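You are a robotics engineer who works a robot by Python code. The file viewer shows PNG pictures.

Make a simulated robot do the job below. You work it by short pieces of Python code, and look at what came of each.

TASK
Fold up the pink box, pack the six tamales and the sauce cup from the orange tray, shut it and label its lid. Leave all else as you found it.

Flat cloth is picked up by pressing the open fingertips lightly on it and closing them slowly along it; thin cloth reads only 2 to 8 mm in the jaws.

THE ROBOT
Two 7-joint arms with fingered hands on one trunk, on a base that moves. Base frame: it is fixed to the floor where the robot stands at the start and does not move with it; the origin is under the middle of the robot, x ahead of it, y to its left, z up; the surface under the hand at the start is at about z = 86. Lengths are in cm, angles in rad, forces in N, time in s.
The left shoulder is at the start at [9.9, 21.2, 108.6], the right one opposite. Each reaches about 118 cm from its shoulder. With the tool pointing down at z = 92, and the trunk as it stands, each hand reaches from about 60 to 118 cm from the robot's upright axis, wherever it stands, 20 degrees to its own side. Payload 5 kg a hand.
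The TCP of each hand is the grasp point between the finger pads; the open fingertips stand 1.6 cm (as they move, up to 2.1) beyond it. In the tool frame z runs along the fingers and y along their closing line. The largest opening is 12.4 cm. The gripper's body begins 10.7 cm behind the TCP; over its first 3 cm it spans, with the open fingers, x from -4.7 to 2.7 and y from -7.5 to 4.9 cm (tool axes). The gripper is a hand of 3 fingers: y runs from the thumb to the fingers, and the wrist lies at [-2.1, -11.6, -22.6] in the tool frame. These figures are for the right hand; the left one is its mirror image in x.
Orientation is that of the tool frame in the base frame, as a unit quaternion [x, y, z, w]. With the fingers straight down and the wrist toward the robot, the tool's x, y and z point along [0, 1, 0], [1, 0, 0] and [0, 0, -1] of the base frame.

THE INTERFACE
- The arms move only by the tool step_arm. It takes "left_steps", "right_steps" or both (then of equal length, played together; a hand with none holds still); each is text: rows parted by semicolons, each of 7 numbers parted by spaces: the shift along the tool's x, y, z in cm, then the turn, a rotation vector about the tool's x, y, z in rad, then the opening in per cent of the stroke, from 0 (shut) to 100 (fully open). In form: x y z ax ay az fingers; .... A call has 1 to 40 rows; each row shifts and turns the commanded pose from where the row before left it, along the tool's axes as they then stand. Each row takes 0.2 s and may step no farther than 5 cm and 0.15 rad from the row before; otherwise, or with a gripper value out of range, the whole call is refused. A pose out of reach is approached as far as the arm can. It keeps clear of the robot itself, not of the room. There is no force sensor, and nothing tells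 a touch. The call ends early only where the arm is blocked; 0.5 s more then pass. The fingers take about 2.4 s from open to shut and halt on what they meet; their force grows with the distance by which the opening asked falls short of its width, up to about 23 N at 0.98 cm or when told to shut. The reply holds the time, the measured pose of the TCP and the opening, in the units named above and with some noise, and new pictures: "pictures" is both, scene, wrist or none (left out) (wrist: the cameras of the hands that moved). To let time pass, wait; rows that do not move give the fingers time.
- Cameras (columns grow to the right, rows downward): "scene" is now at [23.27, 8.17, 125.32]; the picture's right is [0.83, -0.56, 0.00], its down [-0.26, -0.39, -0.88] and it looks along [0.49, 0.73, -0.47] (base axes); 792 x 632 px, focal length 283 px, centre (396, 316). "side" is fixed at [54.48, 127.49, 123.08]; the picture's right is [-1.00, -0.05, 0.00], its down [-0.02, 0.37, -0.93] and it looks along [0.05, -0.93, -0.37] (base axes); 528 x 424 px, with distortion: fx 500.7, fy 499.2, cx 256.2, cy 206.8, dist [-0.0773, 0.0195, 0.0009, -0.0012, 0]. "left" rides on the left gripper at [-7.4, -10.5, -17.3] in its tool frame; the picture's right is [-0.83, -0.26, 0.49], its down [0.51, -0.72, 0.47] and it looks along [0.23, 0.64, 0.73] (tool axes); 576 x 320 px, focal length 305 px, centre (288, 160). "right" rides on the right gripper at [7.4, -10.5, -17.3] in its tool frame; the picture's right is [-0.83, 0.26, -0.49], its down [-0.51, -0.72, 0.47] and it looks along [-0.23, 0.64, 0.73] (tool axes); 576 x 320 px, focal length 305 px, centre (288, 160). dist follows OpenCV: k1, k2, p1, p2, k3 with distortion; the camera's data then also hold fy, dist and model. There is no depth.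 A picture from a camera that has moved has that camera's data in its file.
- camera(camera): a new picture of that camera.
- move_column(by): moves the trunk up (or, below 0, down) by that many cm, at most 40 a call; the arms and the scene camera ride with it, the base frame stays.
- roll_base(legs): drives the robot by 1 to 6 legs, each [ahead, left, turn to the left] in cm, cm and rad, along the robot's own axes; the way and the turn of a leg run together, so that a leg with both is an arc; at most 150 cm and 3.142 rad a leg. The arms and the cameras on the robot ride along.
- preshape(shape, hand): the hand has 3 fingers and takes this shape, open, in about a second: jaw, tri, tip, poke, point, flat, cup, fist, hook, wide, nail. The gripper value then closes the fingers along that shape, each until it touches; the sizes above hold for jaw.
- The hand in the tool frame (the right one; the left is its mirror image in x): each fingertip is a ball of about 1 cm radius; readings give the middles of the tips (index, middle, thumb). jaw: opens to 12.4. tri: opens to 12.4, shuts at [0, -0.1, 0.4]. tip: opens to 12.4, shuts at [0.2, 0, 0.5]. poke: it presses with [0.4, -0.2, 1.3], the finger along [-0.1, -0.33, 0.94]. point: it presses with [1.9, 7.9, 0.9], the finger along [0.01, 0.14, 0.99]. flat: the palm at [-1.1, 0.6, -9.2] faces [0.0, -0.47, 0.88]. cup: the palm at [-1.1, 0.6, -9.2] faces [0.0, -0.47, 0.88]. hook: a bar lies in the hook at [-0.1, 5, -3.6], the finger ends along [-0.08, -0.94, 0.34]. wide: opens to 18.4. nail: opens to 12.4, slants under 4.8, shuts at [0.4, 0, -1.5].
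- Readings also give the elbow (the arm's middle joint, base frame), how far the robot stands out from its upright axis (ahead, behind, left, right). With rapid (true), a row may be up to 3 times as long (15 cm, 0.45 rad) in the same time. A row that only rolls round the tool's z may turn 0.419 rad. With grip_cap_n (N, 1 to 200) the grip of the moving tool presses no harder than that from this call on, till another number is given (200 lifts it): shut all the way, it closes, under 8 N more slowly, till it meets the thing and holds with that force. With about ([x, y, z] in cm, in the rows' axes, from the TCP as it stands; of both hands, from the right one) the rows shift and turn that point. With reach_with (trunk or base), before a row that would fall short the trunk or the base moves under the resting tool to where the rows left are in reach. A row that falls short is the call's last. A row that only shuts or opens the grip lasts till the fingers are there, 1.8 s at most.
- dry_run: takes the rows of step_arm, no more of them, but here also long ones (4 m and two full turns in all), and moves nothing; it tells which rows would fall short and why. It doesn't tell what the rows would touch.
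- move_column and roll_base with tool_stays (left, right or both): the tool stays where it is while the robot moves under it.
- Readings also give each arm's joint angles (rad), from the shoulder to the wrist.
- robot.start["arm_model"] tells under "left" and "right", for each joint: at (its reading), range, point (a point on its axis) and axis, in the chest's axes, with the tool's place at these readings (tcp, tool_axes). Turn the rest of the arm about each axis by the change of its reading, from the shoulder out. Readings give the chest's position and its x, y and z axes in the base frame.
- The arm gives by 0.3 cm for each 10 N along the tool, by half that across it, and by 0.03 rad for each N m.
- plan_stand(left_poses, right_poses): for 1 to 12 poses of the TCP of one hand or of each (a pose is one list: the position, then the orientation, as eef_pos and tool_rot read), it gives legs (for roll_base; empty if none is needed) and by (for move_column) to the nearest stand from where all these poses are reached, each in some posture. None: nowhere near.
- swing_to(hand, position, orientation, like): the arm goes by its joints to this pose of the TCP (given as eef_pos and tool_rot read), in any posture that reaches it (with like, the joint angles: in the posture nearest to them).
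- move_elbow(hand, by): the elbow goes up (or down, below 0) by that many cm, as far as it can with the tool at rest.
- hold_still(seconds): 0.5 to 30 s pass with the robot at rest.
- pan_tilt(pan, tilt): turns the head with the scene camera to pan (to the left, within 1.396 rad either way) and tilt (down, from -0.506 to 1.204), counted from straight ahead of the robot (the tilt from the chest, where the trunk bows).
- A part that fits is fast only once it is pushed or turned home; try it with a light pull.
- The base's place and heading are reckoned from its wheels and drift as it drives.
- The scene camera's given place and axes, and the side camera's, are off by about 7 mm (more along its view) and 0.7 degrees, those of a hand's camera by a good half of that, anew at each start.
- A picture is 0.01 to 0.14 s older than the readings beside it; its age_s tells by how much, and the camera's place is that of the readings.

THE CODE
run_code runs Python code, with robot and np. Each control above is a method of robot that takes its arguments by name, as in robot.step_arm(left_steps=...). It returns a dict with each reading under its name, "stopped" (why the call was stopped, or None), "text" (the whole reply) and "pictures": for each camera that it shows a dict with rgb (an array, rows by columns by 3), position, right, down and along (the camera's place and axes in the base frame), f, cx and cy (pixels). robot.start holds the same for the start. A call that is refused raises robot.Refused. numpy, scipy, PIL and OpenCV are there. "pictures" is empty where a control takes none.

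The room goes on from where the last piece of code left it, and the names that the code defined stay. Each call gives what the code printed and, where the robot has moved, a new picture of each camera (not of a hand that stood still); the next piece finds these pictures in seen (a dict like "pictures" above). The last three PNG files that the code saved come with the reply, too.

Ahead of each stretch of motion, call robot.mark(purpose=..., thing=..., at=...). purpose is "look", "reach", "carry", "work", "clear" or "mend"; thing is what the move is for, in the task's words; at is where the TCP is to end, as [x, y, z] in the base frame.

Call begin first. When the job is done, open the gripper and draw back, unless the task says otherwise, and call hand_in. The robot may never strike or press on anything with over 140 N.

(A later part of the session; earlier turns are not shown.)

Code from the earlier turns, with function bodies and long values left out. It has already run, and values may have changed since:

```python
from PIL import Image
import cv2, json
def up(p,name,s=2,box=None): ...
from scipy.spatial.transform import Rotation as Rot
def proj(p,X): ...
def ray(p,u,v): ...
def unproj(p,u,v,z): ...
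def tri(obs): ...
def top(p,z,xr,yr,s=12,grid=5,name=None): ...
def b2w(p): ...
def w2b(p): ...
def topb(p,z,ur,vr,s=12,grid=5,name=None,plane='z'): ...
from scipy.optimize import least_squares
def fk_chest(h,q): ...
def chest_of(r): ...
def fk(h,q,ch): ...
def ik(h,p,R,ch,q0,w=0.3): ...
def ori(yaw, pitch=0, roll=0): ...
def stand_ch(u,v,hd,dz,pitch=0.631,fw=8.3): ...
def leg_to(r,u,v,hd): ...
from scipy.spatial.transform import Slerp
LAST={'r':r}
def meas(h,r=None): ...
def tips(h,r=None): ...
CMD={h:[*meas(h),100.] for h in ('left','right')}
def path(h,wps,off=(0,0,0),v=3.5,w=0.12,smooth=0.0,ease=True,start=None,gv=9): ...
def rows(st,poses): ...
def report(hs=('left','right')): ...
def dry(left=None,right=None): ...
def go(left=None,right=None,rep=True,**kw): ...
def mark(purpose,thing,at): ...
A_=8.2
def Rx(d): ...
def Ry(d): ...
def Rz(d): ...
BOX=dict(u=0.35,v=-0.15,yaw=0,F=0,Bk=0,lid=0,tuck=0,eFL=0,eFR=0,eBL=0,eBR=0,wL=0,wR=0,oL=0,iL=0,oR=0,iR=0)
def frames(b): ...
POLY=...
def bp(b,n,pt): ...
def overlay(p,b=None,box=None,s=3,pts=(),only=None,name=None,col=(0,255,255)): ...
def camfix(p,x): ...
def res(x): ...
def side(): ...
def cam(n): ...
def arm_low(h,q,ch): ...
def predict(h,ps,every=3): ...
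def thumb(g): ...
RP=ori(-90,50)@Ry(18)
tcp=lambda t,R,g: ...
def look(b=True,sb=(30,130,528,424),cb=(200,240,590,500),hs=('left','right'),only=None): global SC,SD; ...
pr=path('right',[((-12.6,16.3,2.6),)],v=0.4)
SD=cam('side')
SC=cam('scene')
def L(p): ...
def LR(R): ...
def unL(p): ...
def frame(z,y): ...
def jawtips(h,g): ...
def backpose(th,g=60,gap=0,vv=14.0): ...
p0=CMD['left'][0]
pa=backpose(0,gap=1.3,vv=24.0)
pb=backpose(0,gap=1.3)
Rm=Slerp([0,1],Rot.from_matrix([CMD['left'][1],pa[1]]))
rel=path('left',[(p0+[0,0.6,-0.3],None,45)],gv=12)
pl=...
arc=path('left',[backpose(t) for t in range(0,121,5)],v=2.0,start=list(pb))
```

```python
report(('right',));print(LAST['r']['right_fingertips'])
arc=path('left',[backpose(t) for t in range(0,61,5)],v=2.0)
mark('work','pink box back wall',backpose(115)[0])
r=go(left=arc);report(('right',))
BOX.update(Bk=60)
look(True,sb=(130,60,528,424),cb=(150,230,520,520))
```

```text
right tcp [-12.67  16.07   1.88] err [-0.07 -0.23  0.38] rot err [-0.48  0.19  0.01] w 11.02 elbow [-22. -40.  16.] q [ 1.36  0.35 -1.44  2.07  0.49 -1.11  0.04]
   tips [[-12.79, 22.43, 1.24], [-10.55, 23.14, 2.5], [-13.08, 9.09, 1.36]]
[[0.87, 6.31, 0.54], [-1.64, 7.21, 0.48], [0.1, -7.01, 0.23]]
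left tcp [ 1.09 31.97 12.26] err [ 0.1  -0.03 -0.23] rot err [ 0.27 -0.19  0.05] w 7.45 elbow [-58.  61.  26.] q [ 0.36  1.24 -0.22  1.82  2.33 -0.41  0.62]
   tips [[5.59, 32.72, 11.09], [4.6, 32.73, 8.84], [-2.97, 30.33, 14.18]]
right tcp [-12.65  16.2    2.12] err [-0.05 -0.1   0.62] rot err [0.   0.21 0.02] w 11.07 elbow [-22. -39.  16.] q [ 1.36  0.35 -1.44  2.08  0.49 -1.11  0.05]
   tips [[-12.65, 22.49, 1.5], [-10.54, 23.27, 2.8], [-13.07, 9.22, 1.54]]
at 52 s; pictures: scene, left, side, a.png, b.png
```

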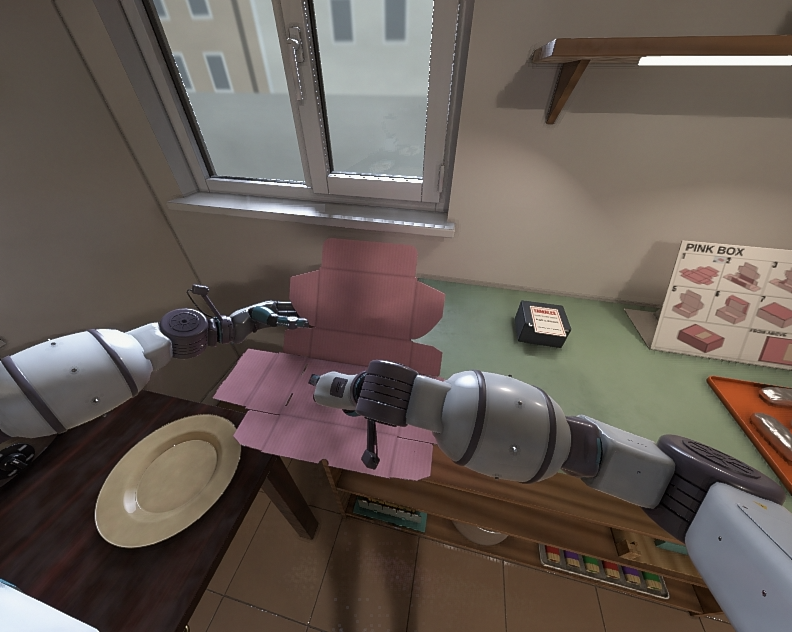

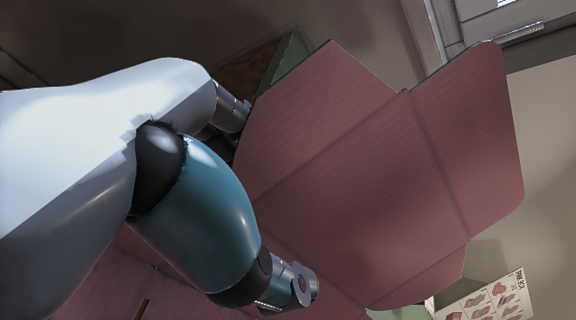

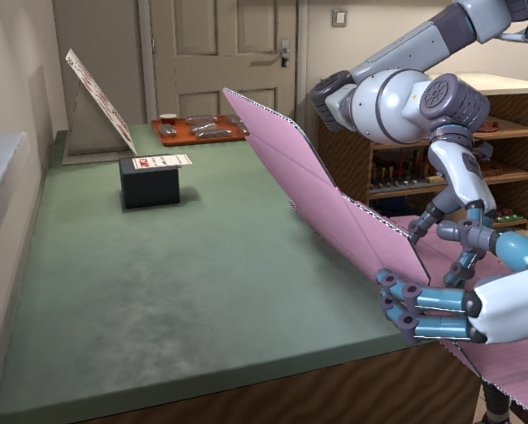

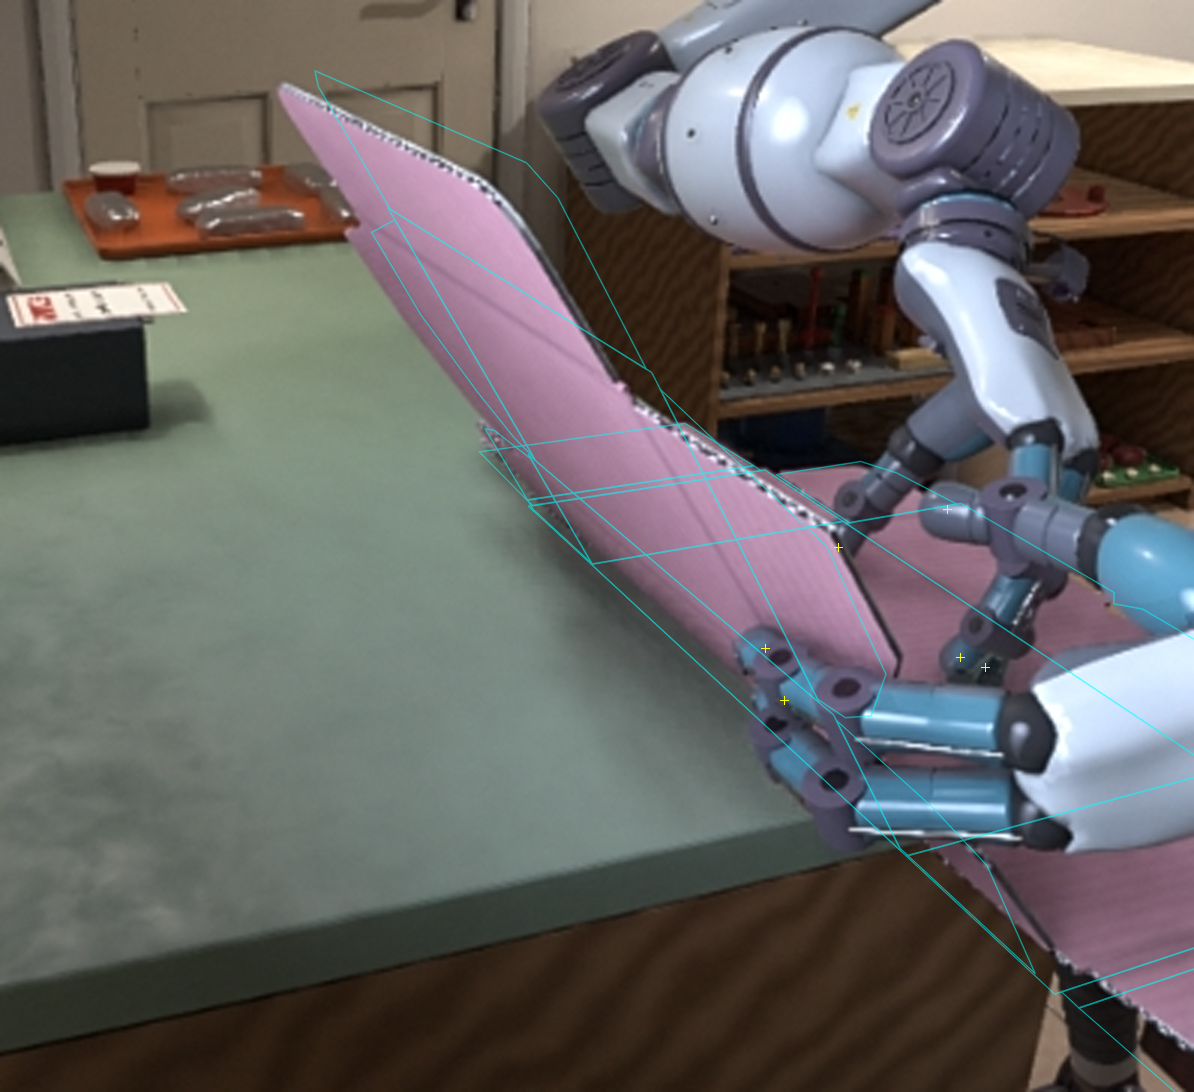

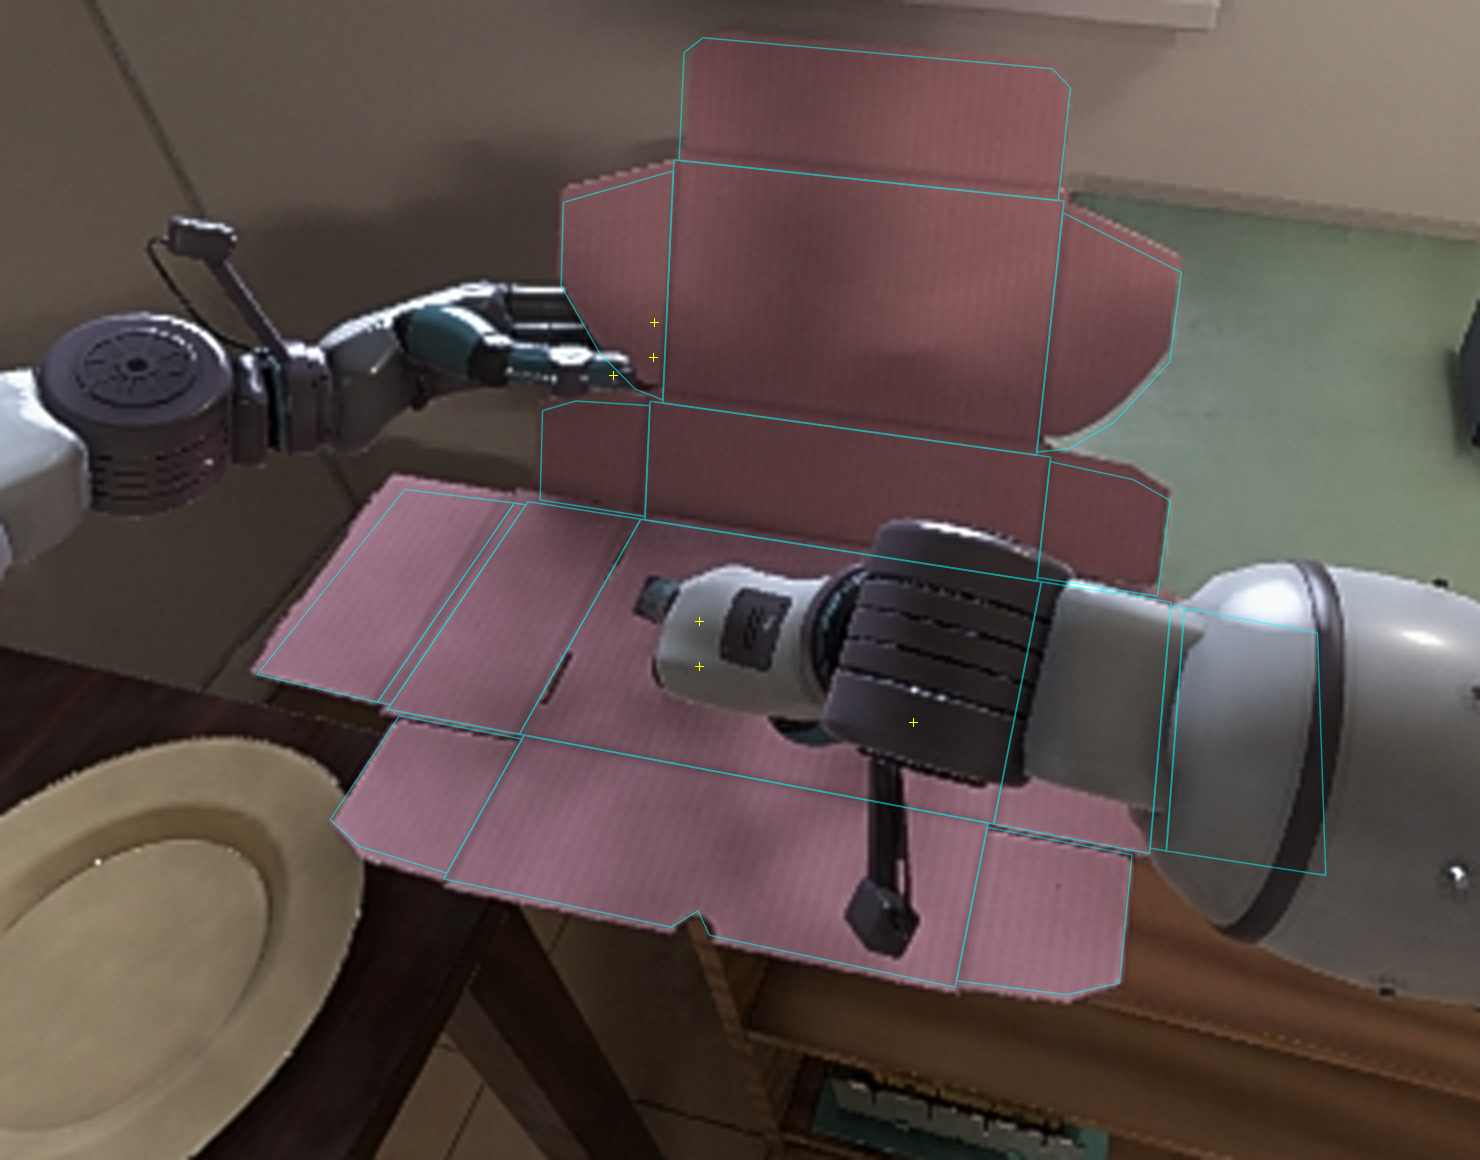

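```python
arc=path('left',[backpose(t) for t in range(65,111,5)],v=2.0)
r=go(left=arc,right=path('right',[((-12.6,16.3,1.25),)]))
BOX.update(Bk=110)
look(True,sb=(130,0,528,424),cb=(150,200,520,520))
```

```text
left tcp [-9.34 31.37 12.59] err [ 0.22 -0.02 -0.02] rot err [ 0.22 -0.24  0.35] w 7.46 elbow [-70.  51.  11.] q [-0.03  0.81  0.28  1.95  2.37 -0.57  0.05]
   tips [[-4.77, 32.11, 13.57], [-4.65, 32.14, 11.14], [-13.83, 29.69, 12.58]]
right tcp [-12.71  16.03   2.  ] err [-0.11 -0.27  0.75] rot err [-0.2  -0.09  0.08] w 10.97 elbow [-22. -39.  16.] q [ 1.36  0.35 -1.44  2.08  0.48 -1.11  0.05]
   tips [[-12.93, 22.38, 1.35], [-10.61, 23.11, 2.67], [-13.07, 9.04, 1.54]]
at 56 s; pictures: scene, left, side, a.png, b.png
```

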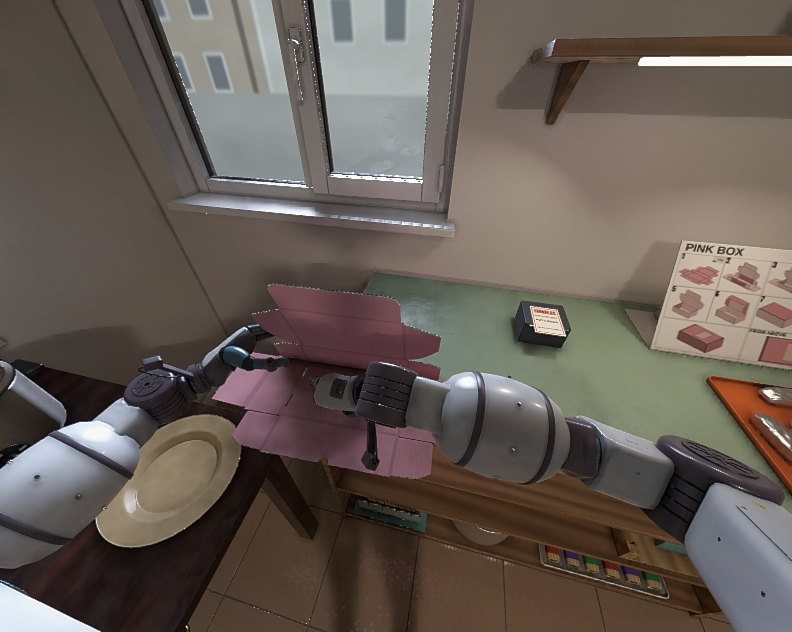

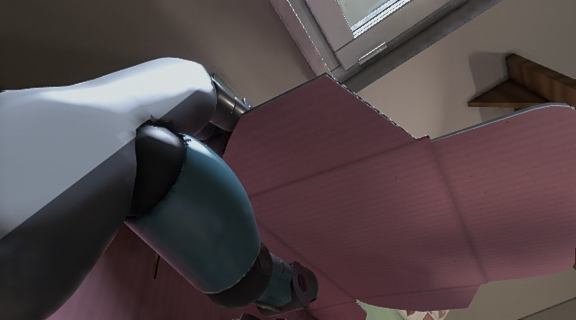

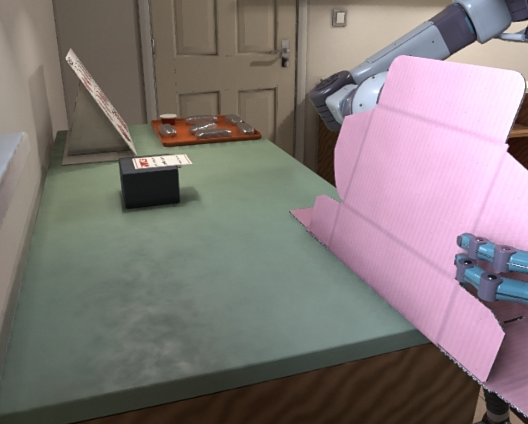

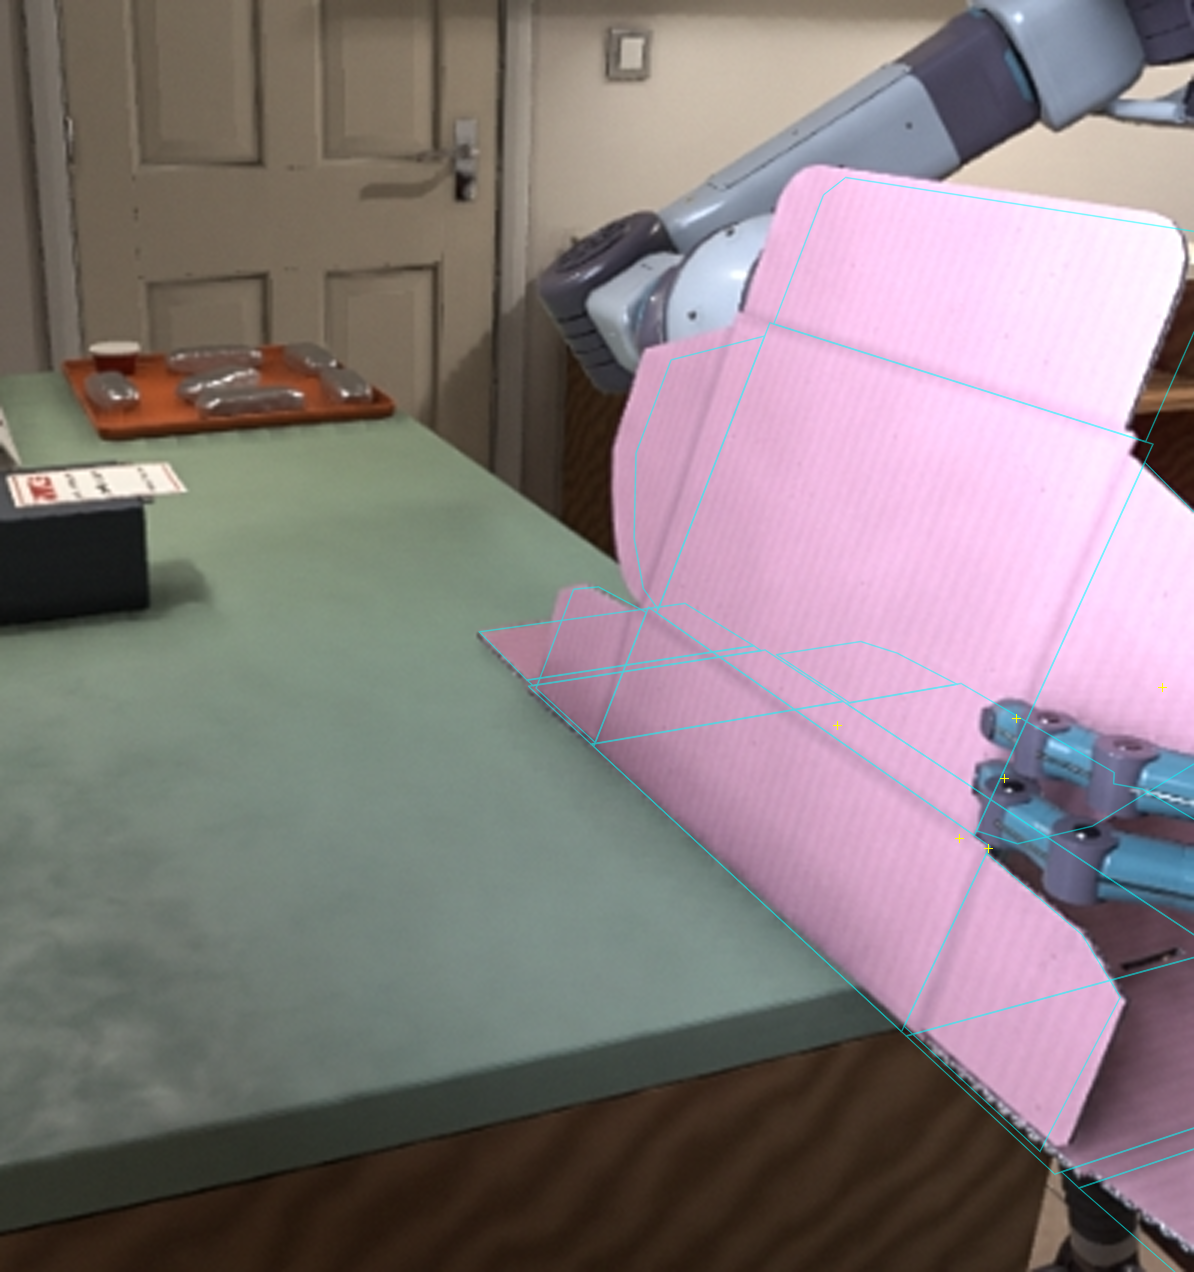

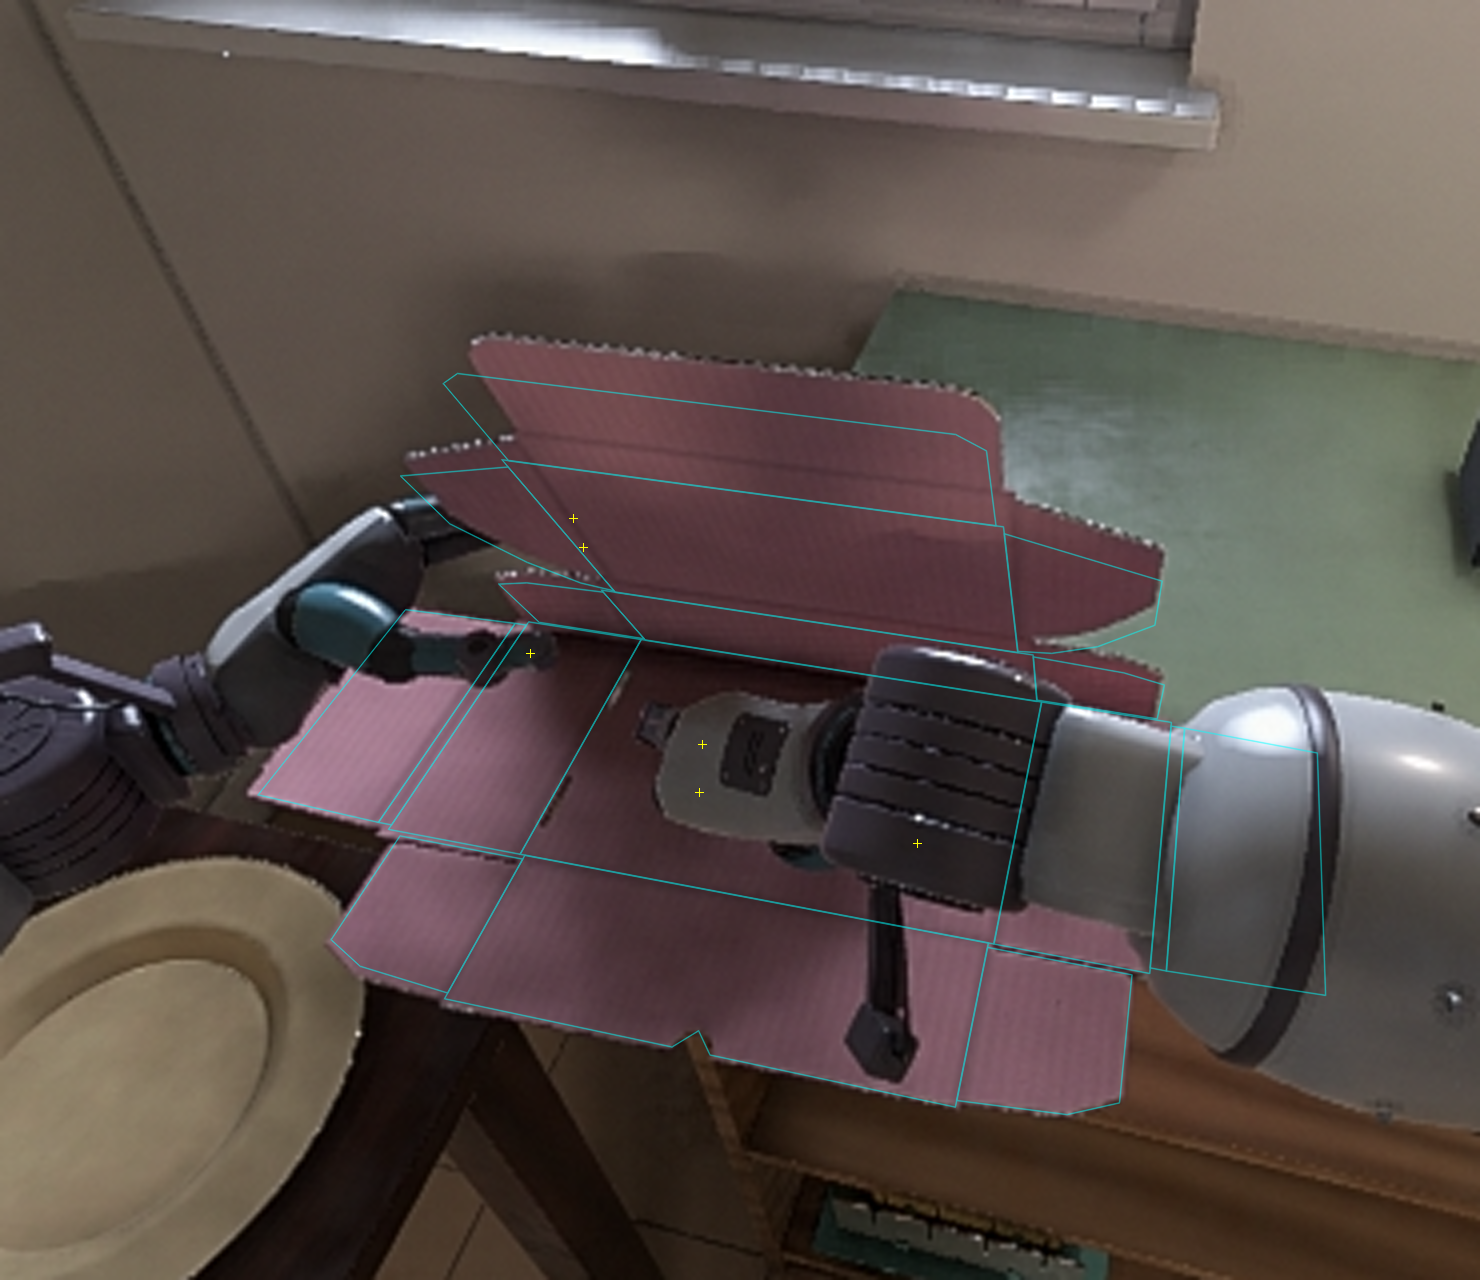

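```python
arc=path('left',[backpose(t) for t in (115,120,122)],v=1.5)
r=go(left=arc,rep=False)
sd1=cam('side')
arc=path('left',[backpose(t) for t in range(120,79,-5)],v=2.0)
mark('clear','pink box back wall',backpose(80)[0])
r=go(left=arc);report(('right',))
BOX.update(Bk=85)
look(True,sb=(130,0,528,424),cb=(150,200,520,520))
overlay(sd1,dict(BOX,Bk=120),(230,0,528,424),2,name='c.png');
```

```text
left tcp [-3.1  31.81 13.5 ] err [ 0.1   0.06 -0.11] rot err [ 0.4  -0.13 -0.12] w 7.39 elbow [-63.  59.  22.] q [ 0.09  1.12  0.07  1.9   2.39 -0.42  0.37]
   tips [[1.63, 32.54, 13.11], [1.01, 32.44, 10.85], [-7.44, 30.17, 14.67]]
right tcp [-12.72  16.06   2.01] err [-0.12 -0.24  0.76] rot err [-0.2  -0.09  0.08] w 11.04 elbow [-22. -40.  16.] q [ 1.36  0.35 -1.44  2.07  0.48 -1.11  0.05]
   tips [[-12.81, 22.32, 1.29], [-10.62, 23.13, 2.68], [-13.08, 9.07, 1.55]]
at 61 s; pictures: scene, left, side, a.png, b.png, c.png
```

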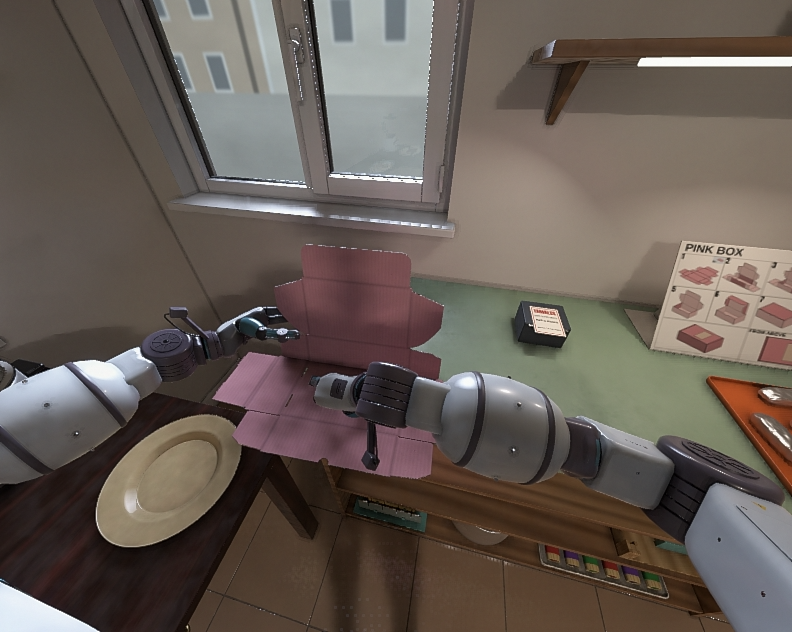

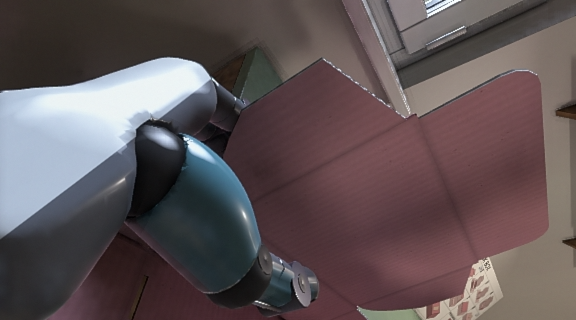

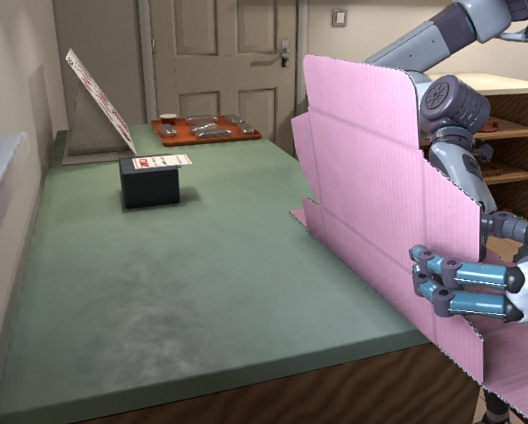

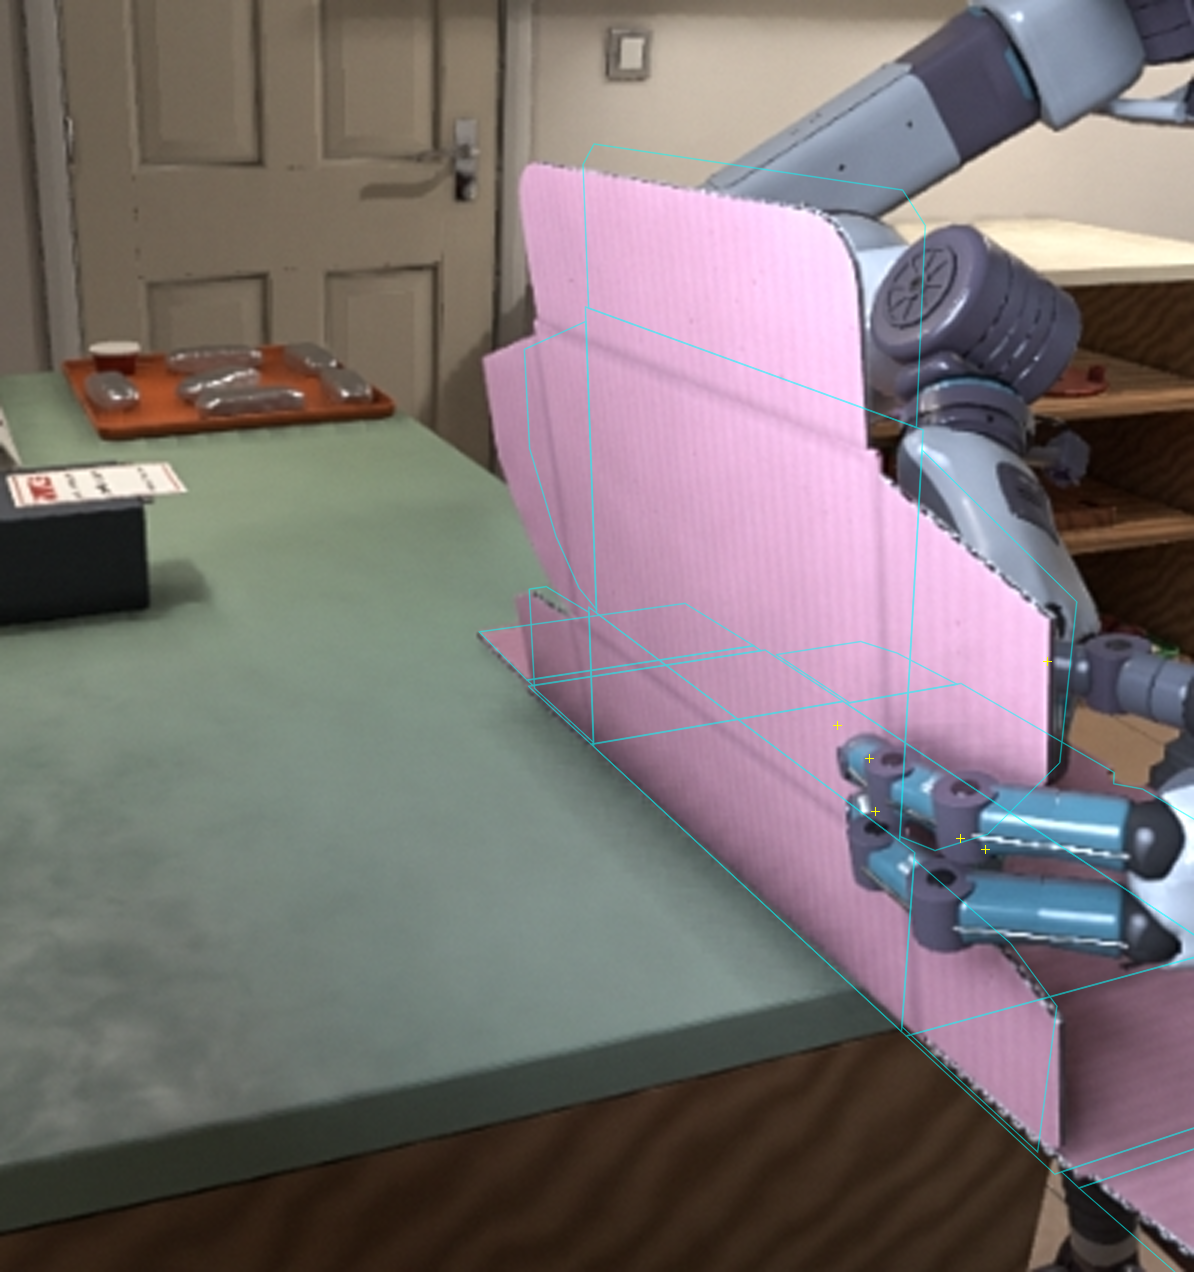

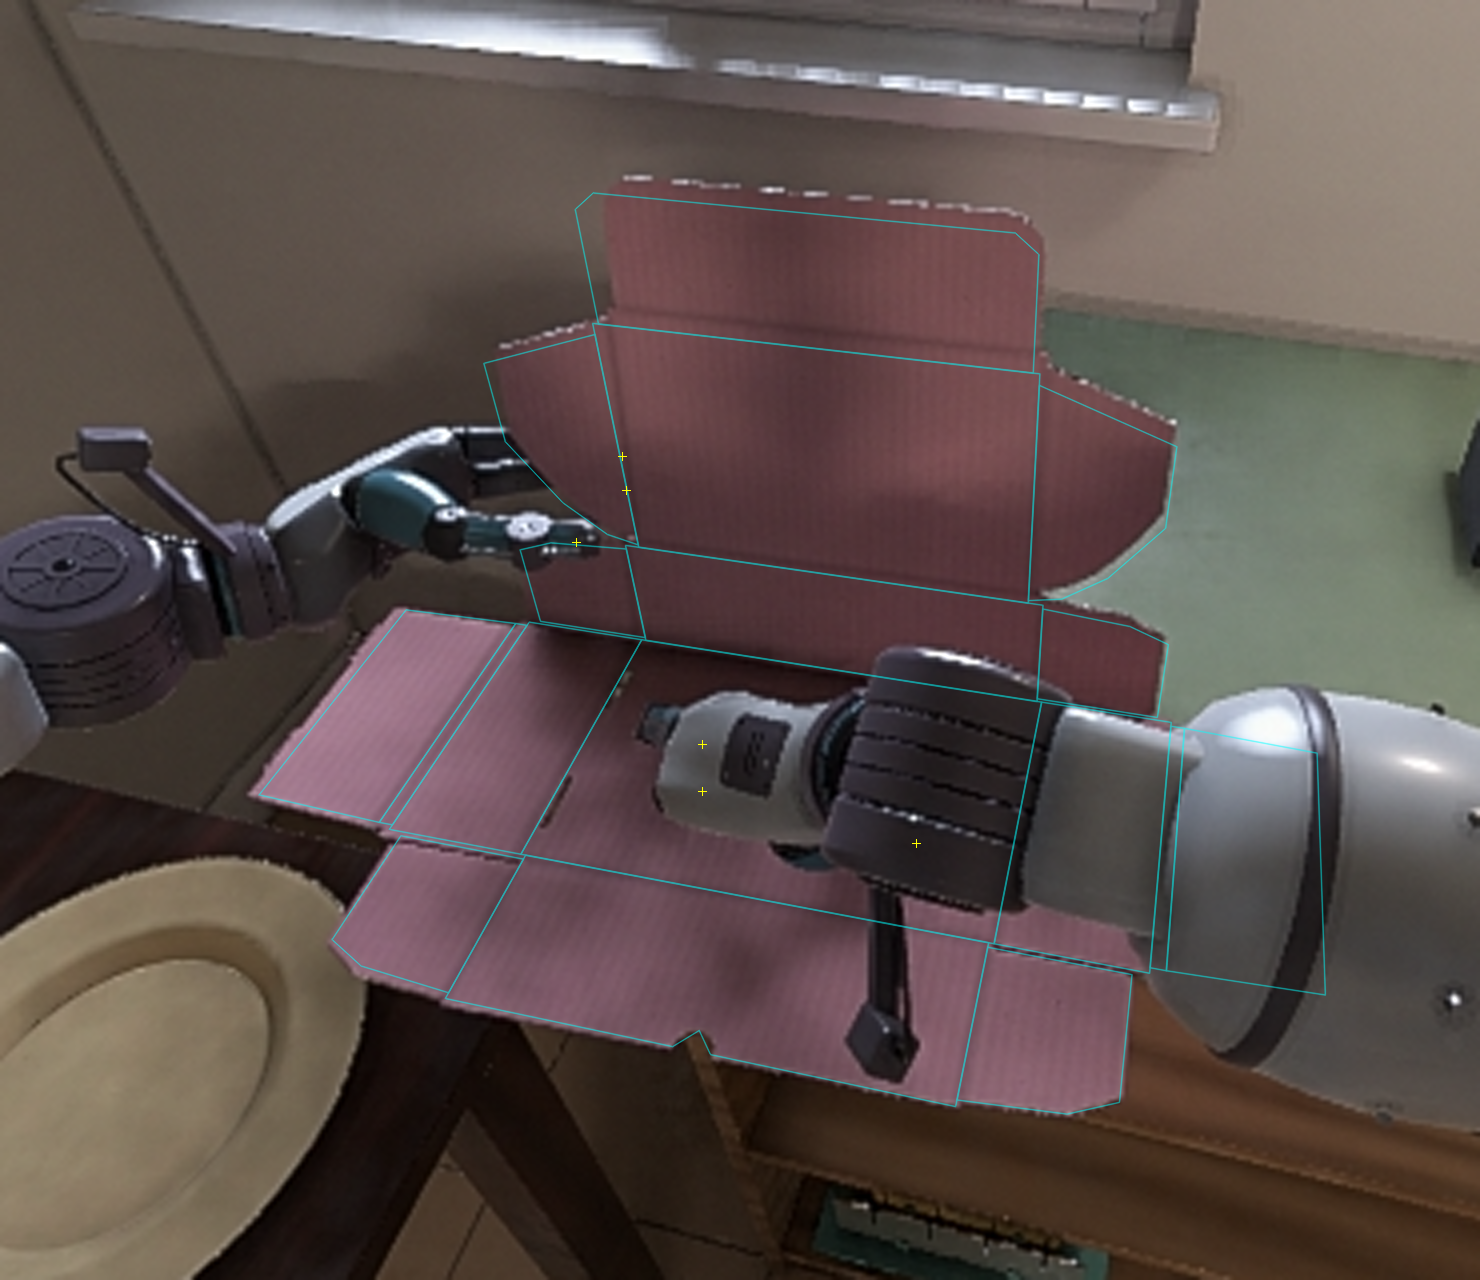

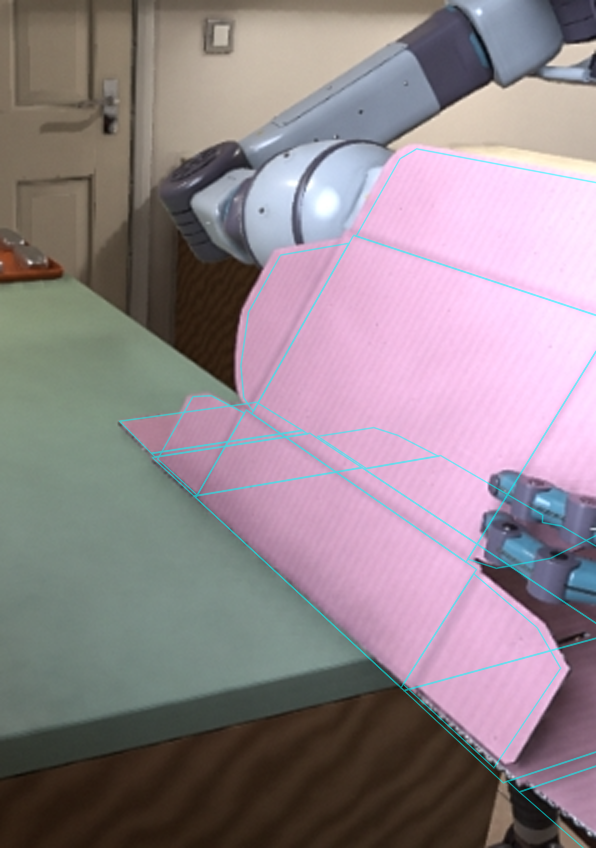

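```python
arc=path('left',[backpose(t) for t in (75,70,66)],v=1.5)
r=go(left=arc)
def fit(obs,keys,b=None):
    b=dict(b or BOX)
    def res(x):
        bb=dict(b,**dict(zip(keys,x)));return np.concatenate([proj(p,b2w(bp(bb,*m)))-np.array(px) for p,m,px in obs])
    s=least_squares(res,[b[k] for k in keys]);print({k:round(float(v),1) for k,v in zip(keys,s.x)},'res',np.abs(s.fun).max().round(1));return dict(zip(keys,s.x))
BOX.update(Bk=70)
SD=cam('side');overlay(SD,BOX,(180,30,528,424),3,tips('left'),name='a.png',only=('Bk','lid','tuck','eBL','eBR'));
```

```text
left tcp [-0.17 31.86 13.06] err [ 0.1  -0.06  0.06] rot err [ 0.1  -0.   -0.08] w 7.41 elbow [-59.  60.  26.] q [ 0.27  1.23 -0.13  1.84  2.38 -0.4   0.53]
   tips [[4.51, 32.63, 12.17], [3.58, 32.46, 9.92], [-4.33, 30.23, 14.78]]
at 64 s; pictures: scene, left, side, a.png
```

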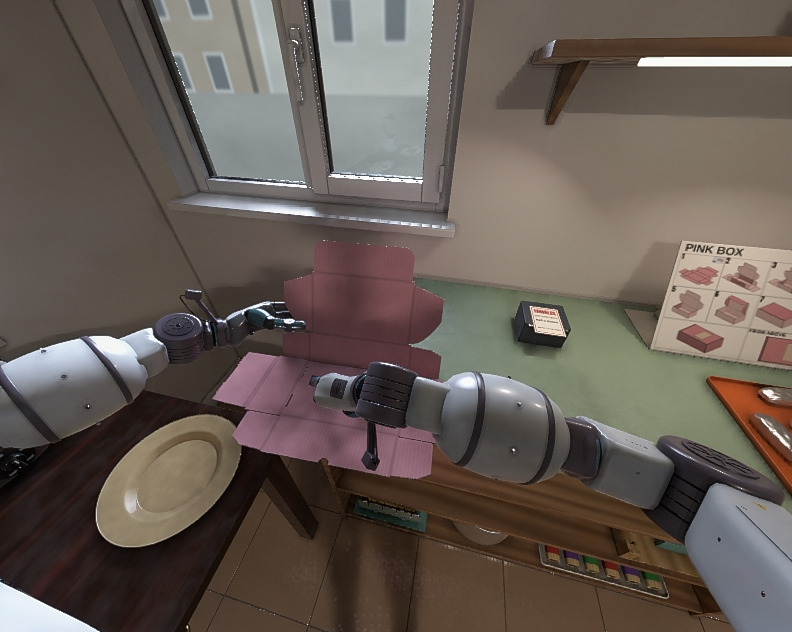

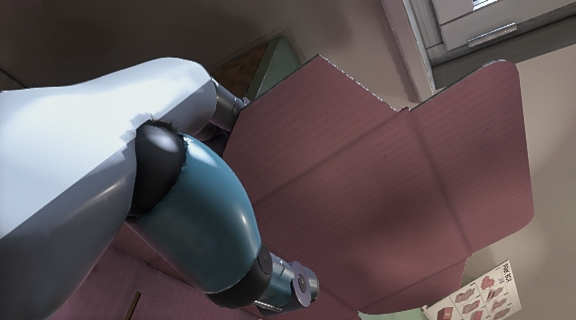

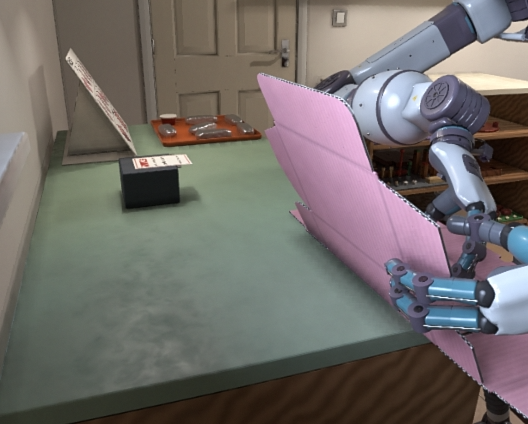

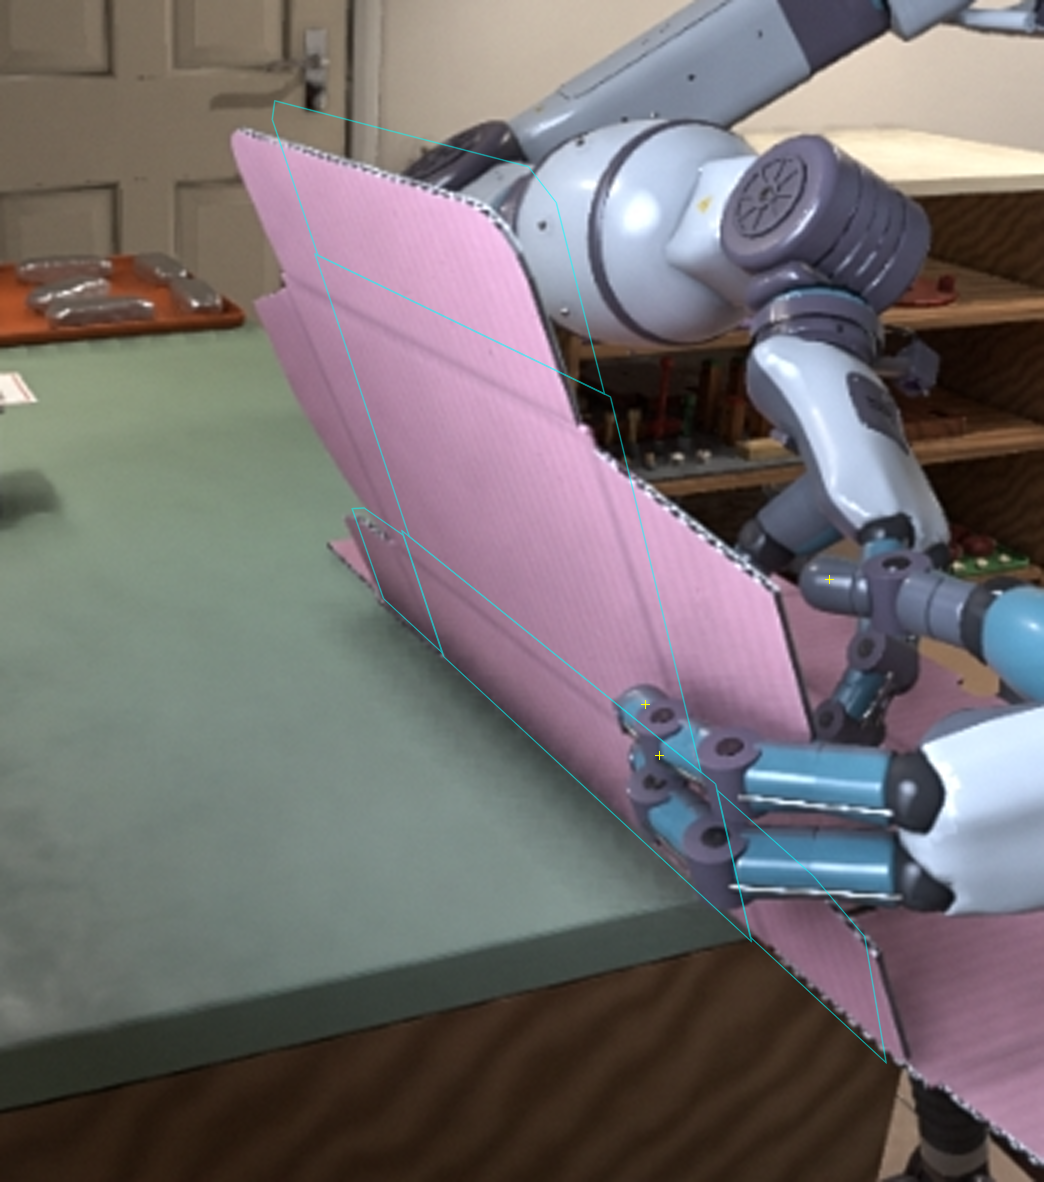

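```python
def fitback(p):
    # pink silhouette fit of wall and lid angles in the side picture
    im=p['rgb'].astype(int);m=((im[...,0]-im[...,1]>22)&(im[...,2]-im[...,1]>8)).astype(np.uint8)[:,:400]
    best=[]
    for a in np.arange(10,130,1.):
        for l in np.arange(-14,15,2.):
            T=frames(dict(BOX,Bk=a,lid=l));o=np.zeros(im.shape[:2],np.uint8)
            for n,pl_ in POLY.items():
                X=T[n][0]+np.c_[np.array(pl_),np.zeros(len(pl_))]@T[n][1].T;cv2.fillPoly(o,[(proj(p,b2w(X))*8).astype(np.int32)],1,8,3)
            best.append(((o[:,:400]!=m).sum(),a,l))
    return sorted(best)[:3]
print(fitback(SD))
for t in (56,46,36):
    r=go(left=path('left',[backpose(t+5),backpose(t)],v=1.5),rep=False)
    SD=cam('side');f=fitback(SD);print(t,f)
    if f[0][1]+0.35*f[0][2]>t+3: break
BOX.update(Bk=f[0][1],lid=f[0][2])
overlay(SD,BOX,(130,30,528,424),3,tips('left'),name='a.png',only=('Bk','lid','tuck','eBL','eBR'));
```

```text
[(np.int64(1988), np.float64(66.0), np.float64(0.0)), (np.int64(2014), np.float64(65.0), np.float64(2.0)), (np.int64(2014), np.float64(67.0), np.float64(-2.0))]
56 [(np.int64(1933), np.float64(57.0), np.float64(0.0)), (np.int64(1984), np.float64(60.0), np.float64(-4.0)), (np.int64(2072), np.float64(63.0), np.float64(-8.0))]
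46 [(np.int64(1063), np.float64(49.0), np.float64(-2.0)), (np.int64(1168), np.float64(50.0), np.float64(-4.0)), (np.int64(1184), np.float64(57.0), np.float64(-14.0))]
36 [(np.int64(453), np.float64(48.0), np.float64(-2.0)), (np.int64(461), np.float64(53.0), np.float64(-8.0)), (np.int64(497), np.float64(51.0), np.float64(-6.0))]
at 74 s; pictures: scene, left, side, a.png
```

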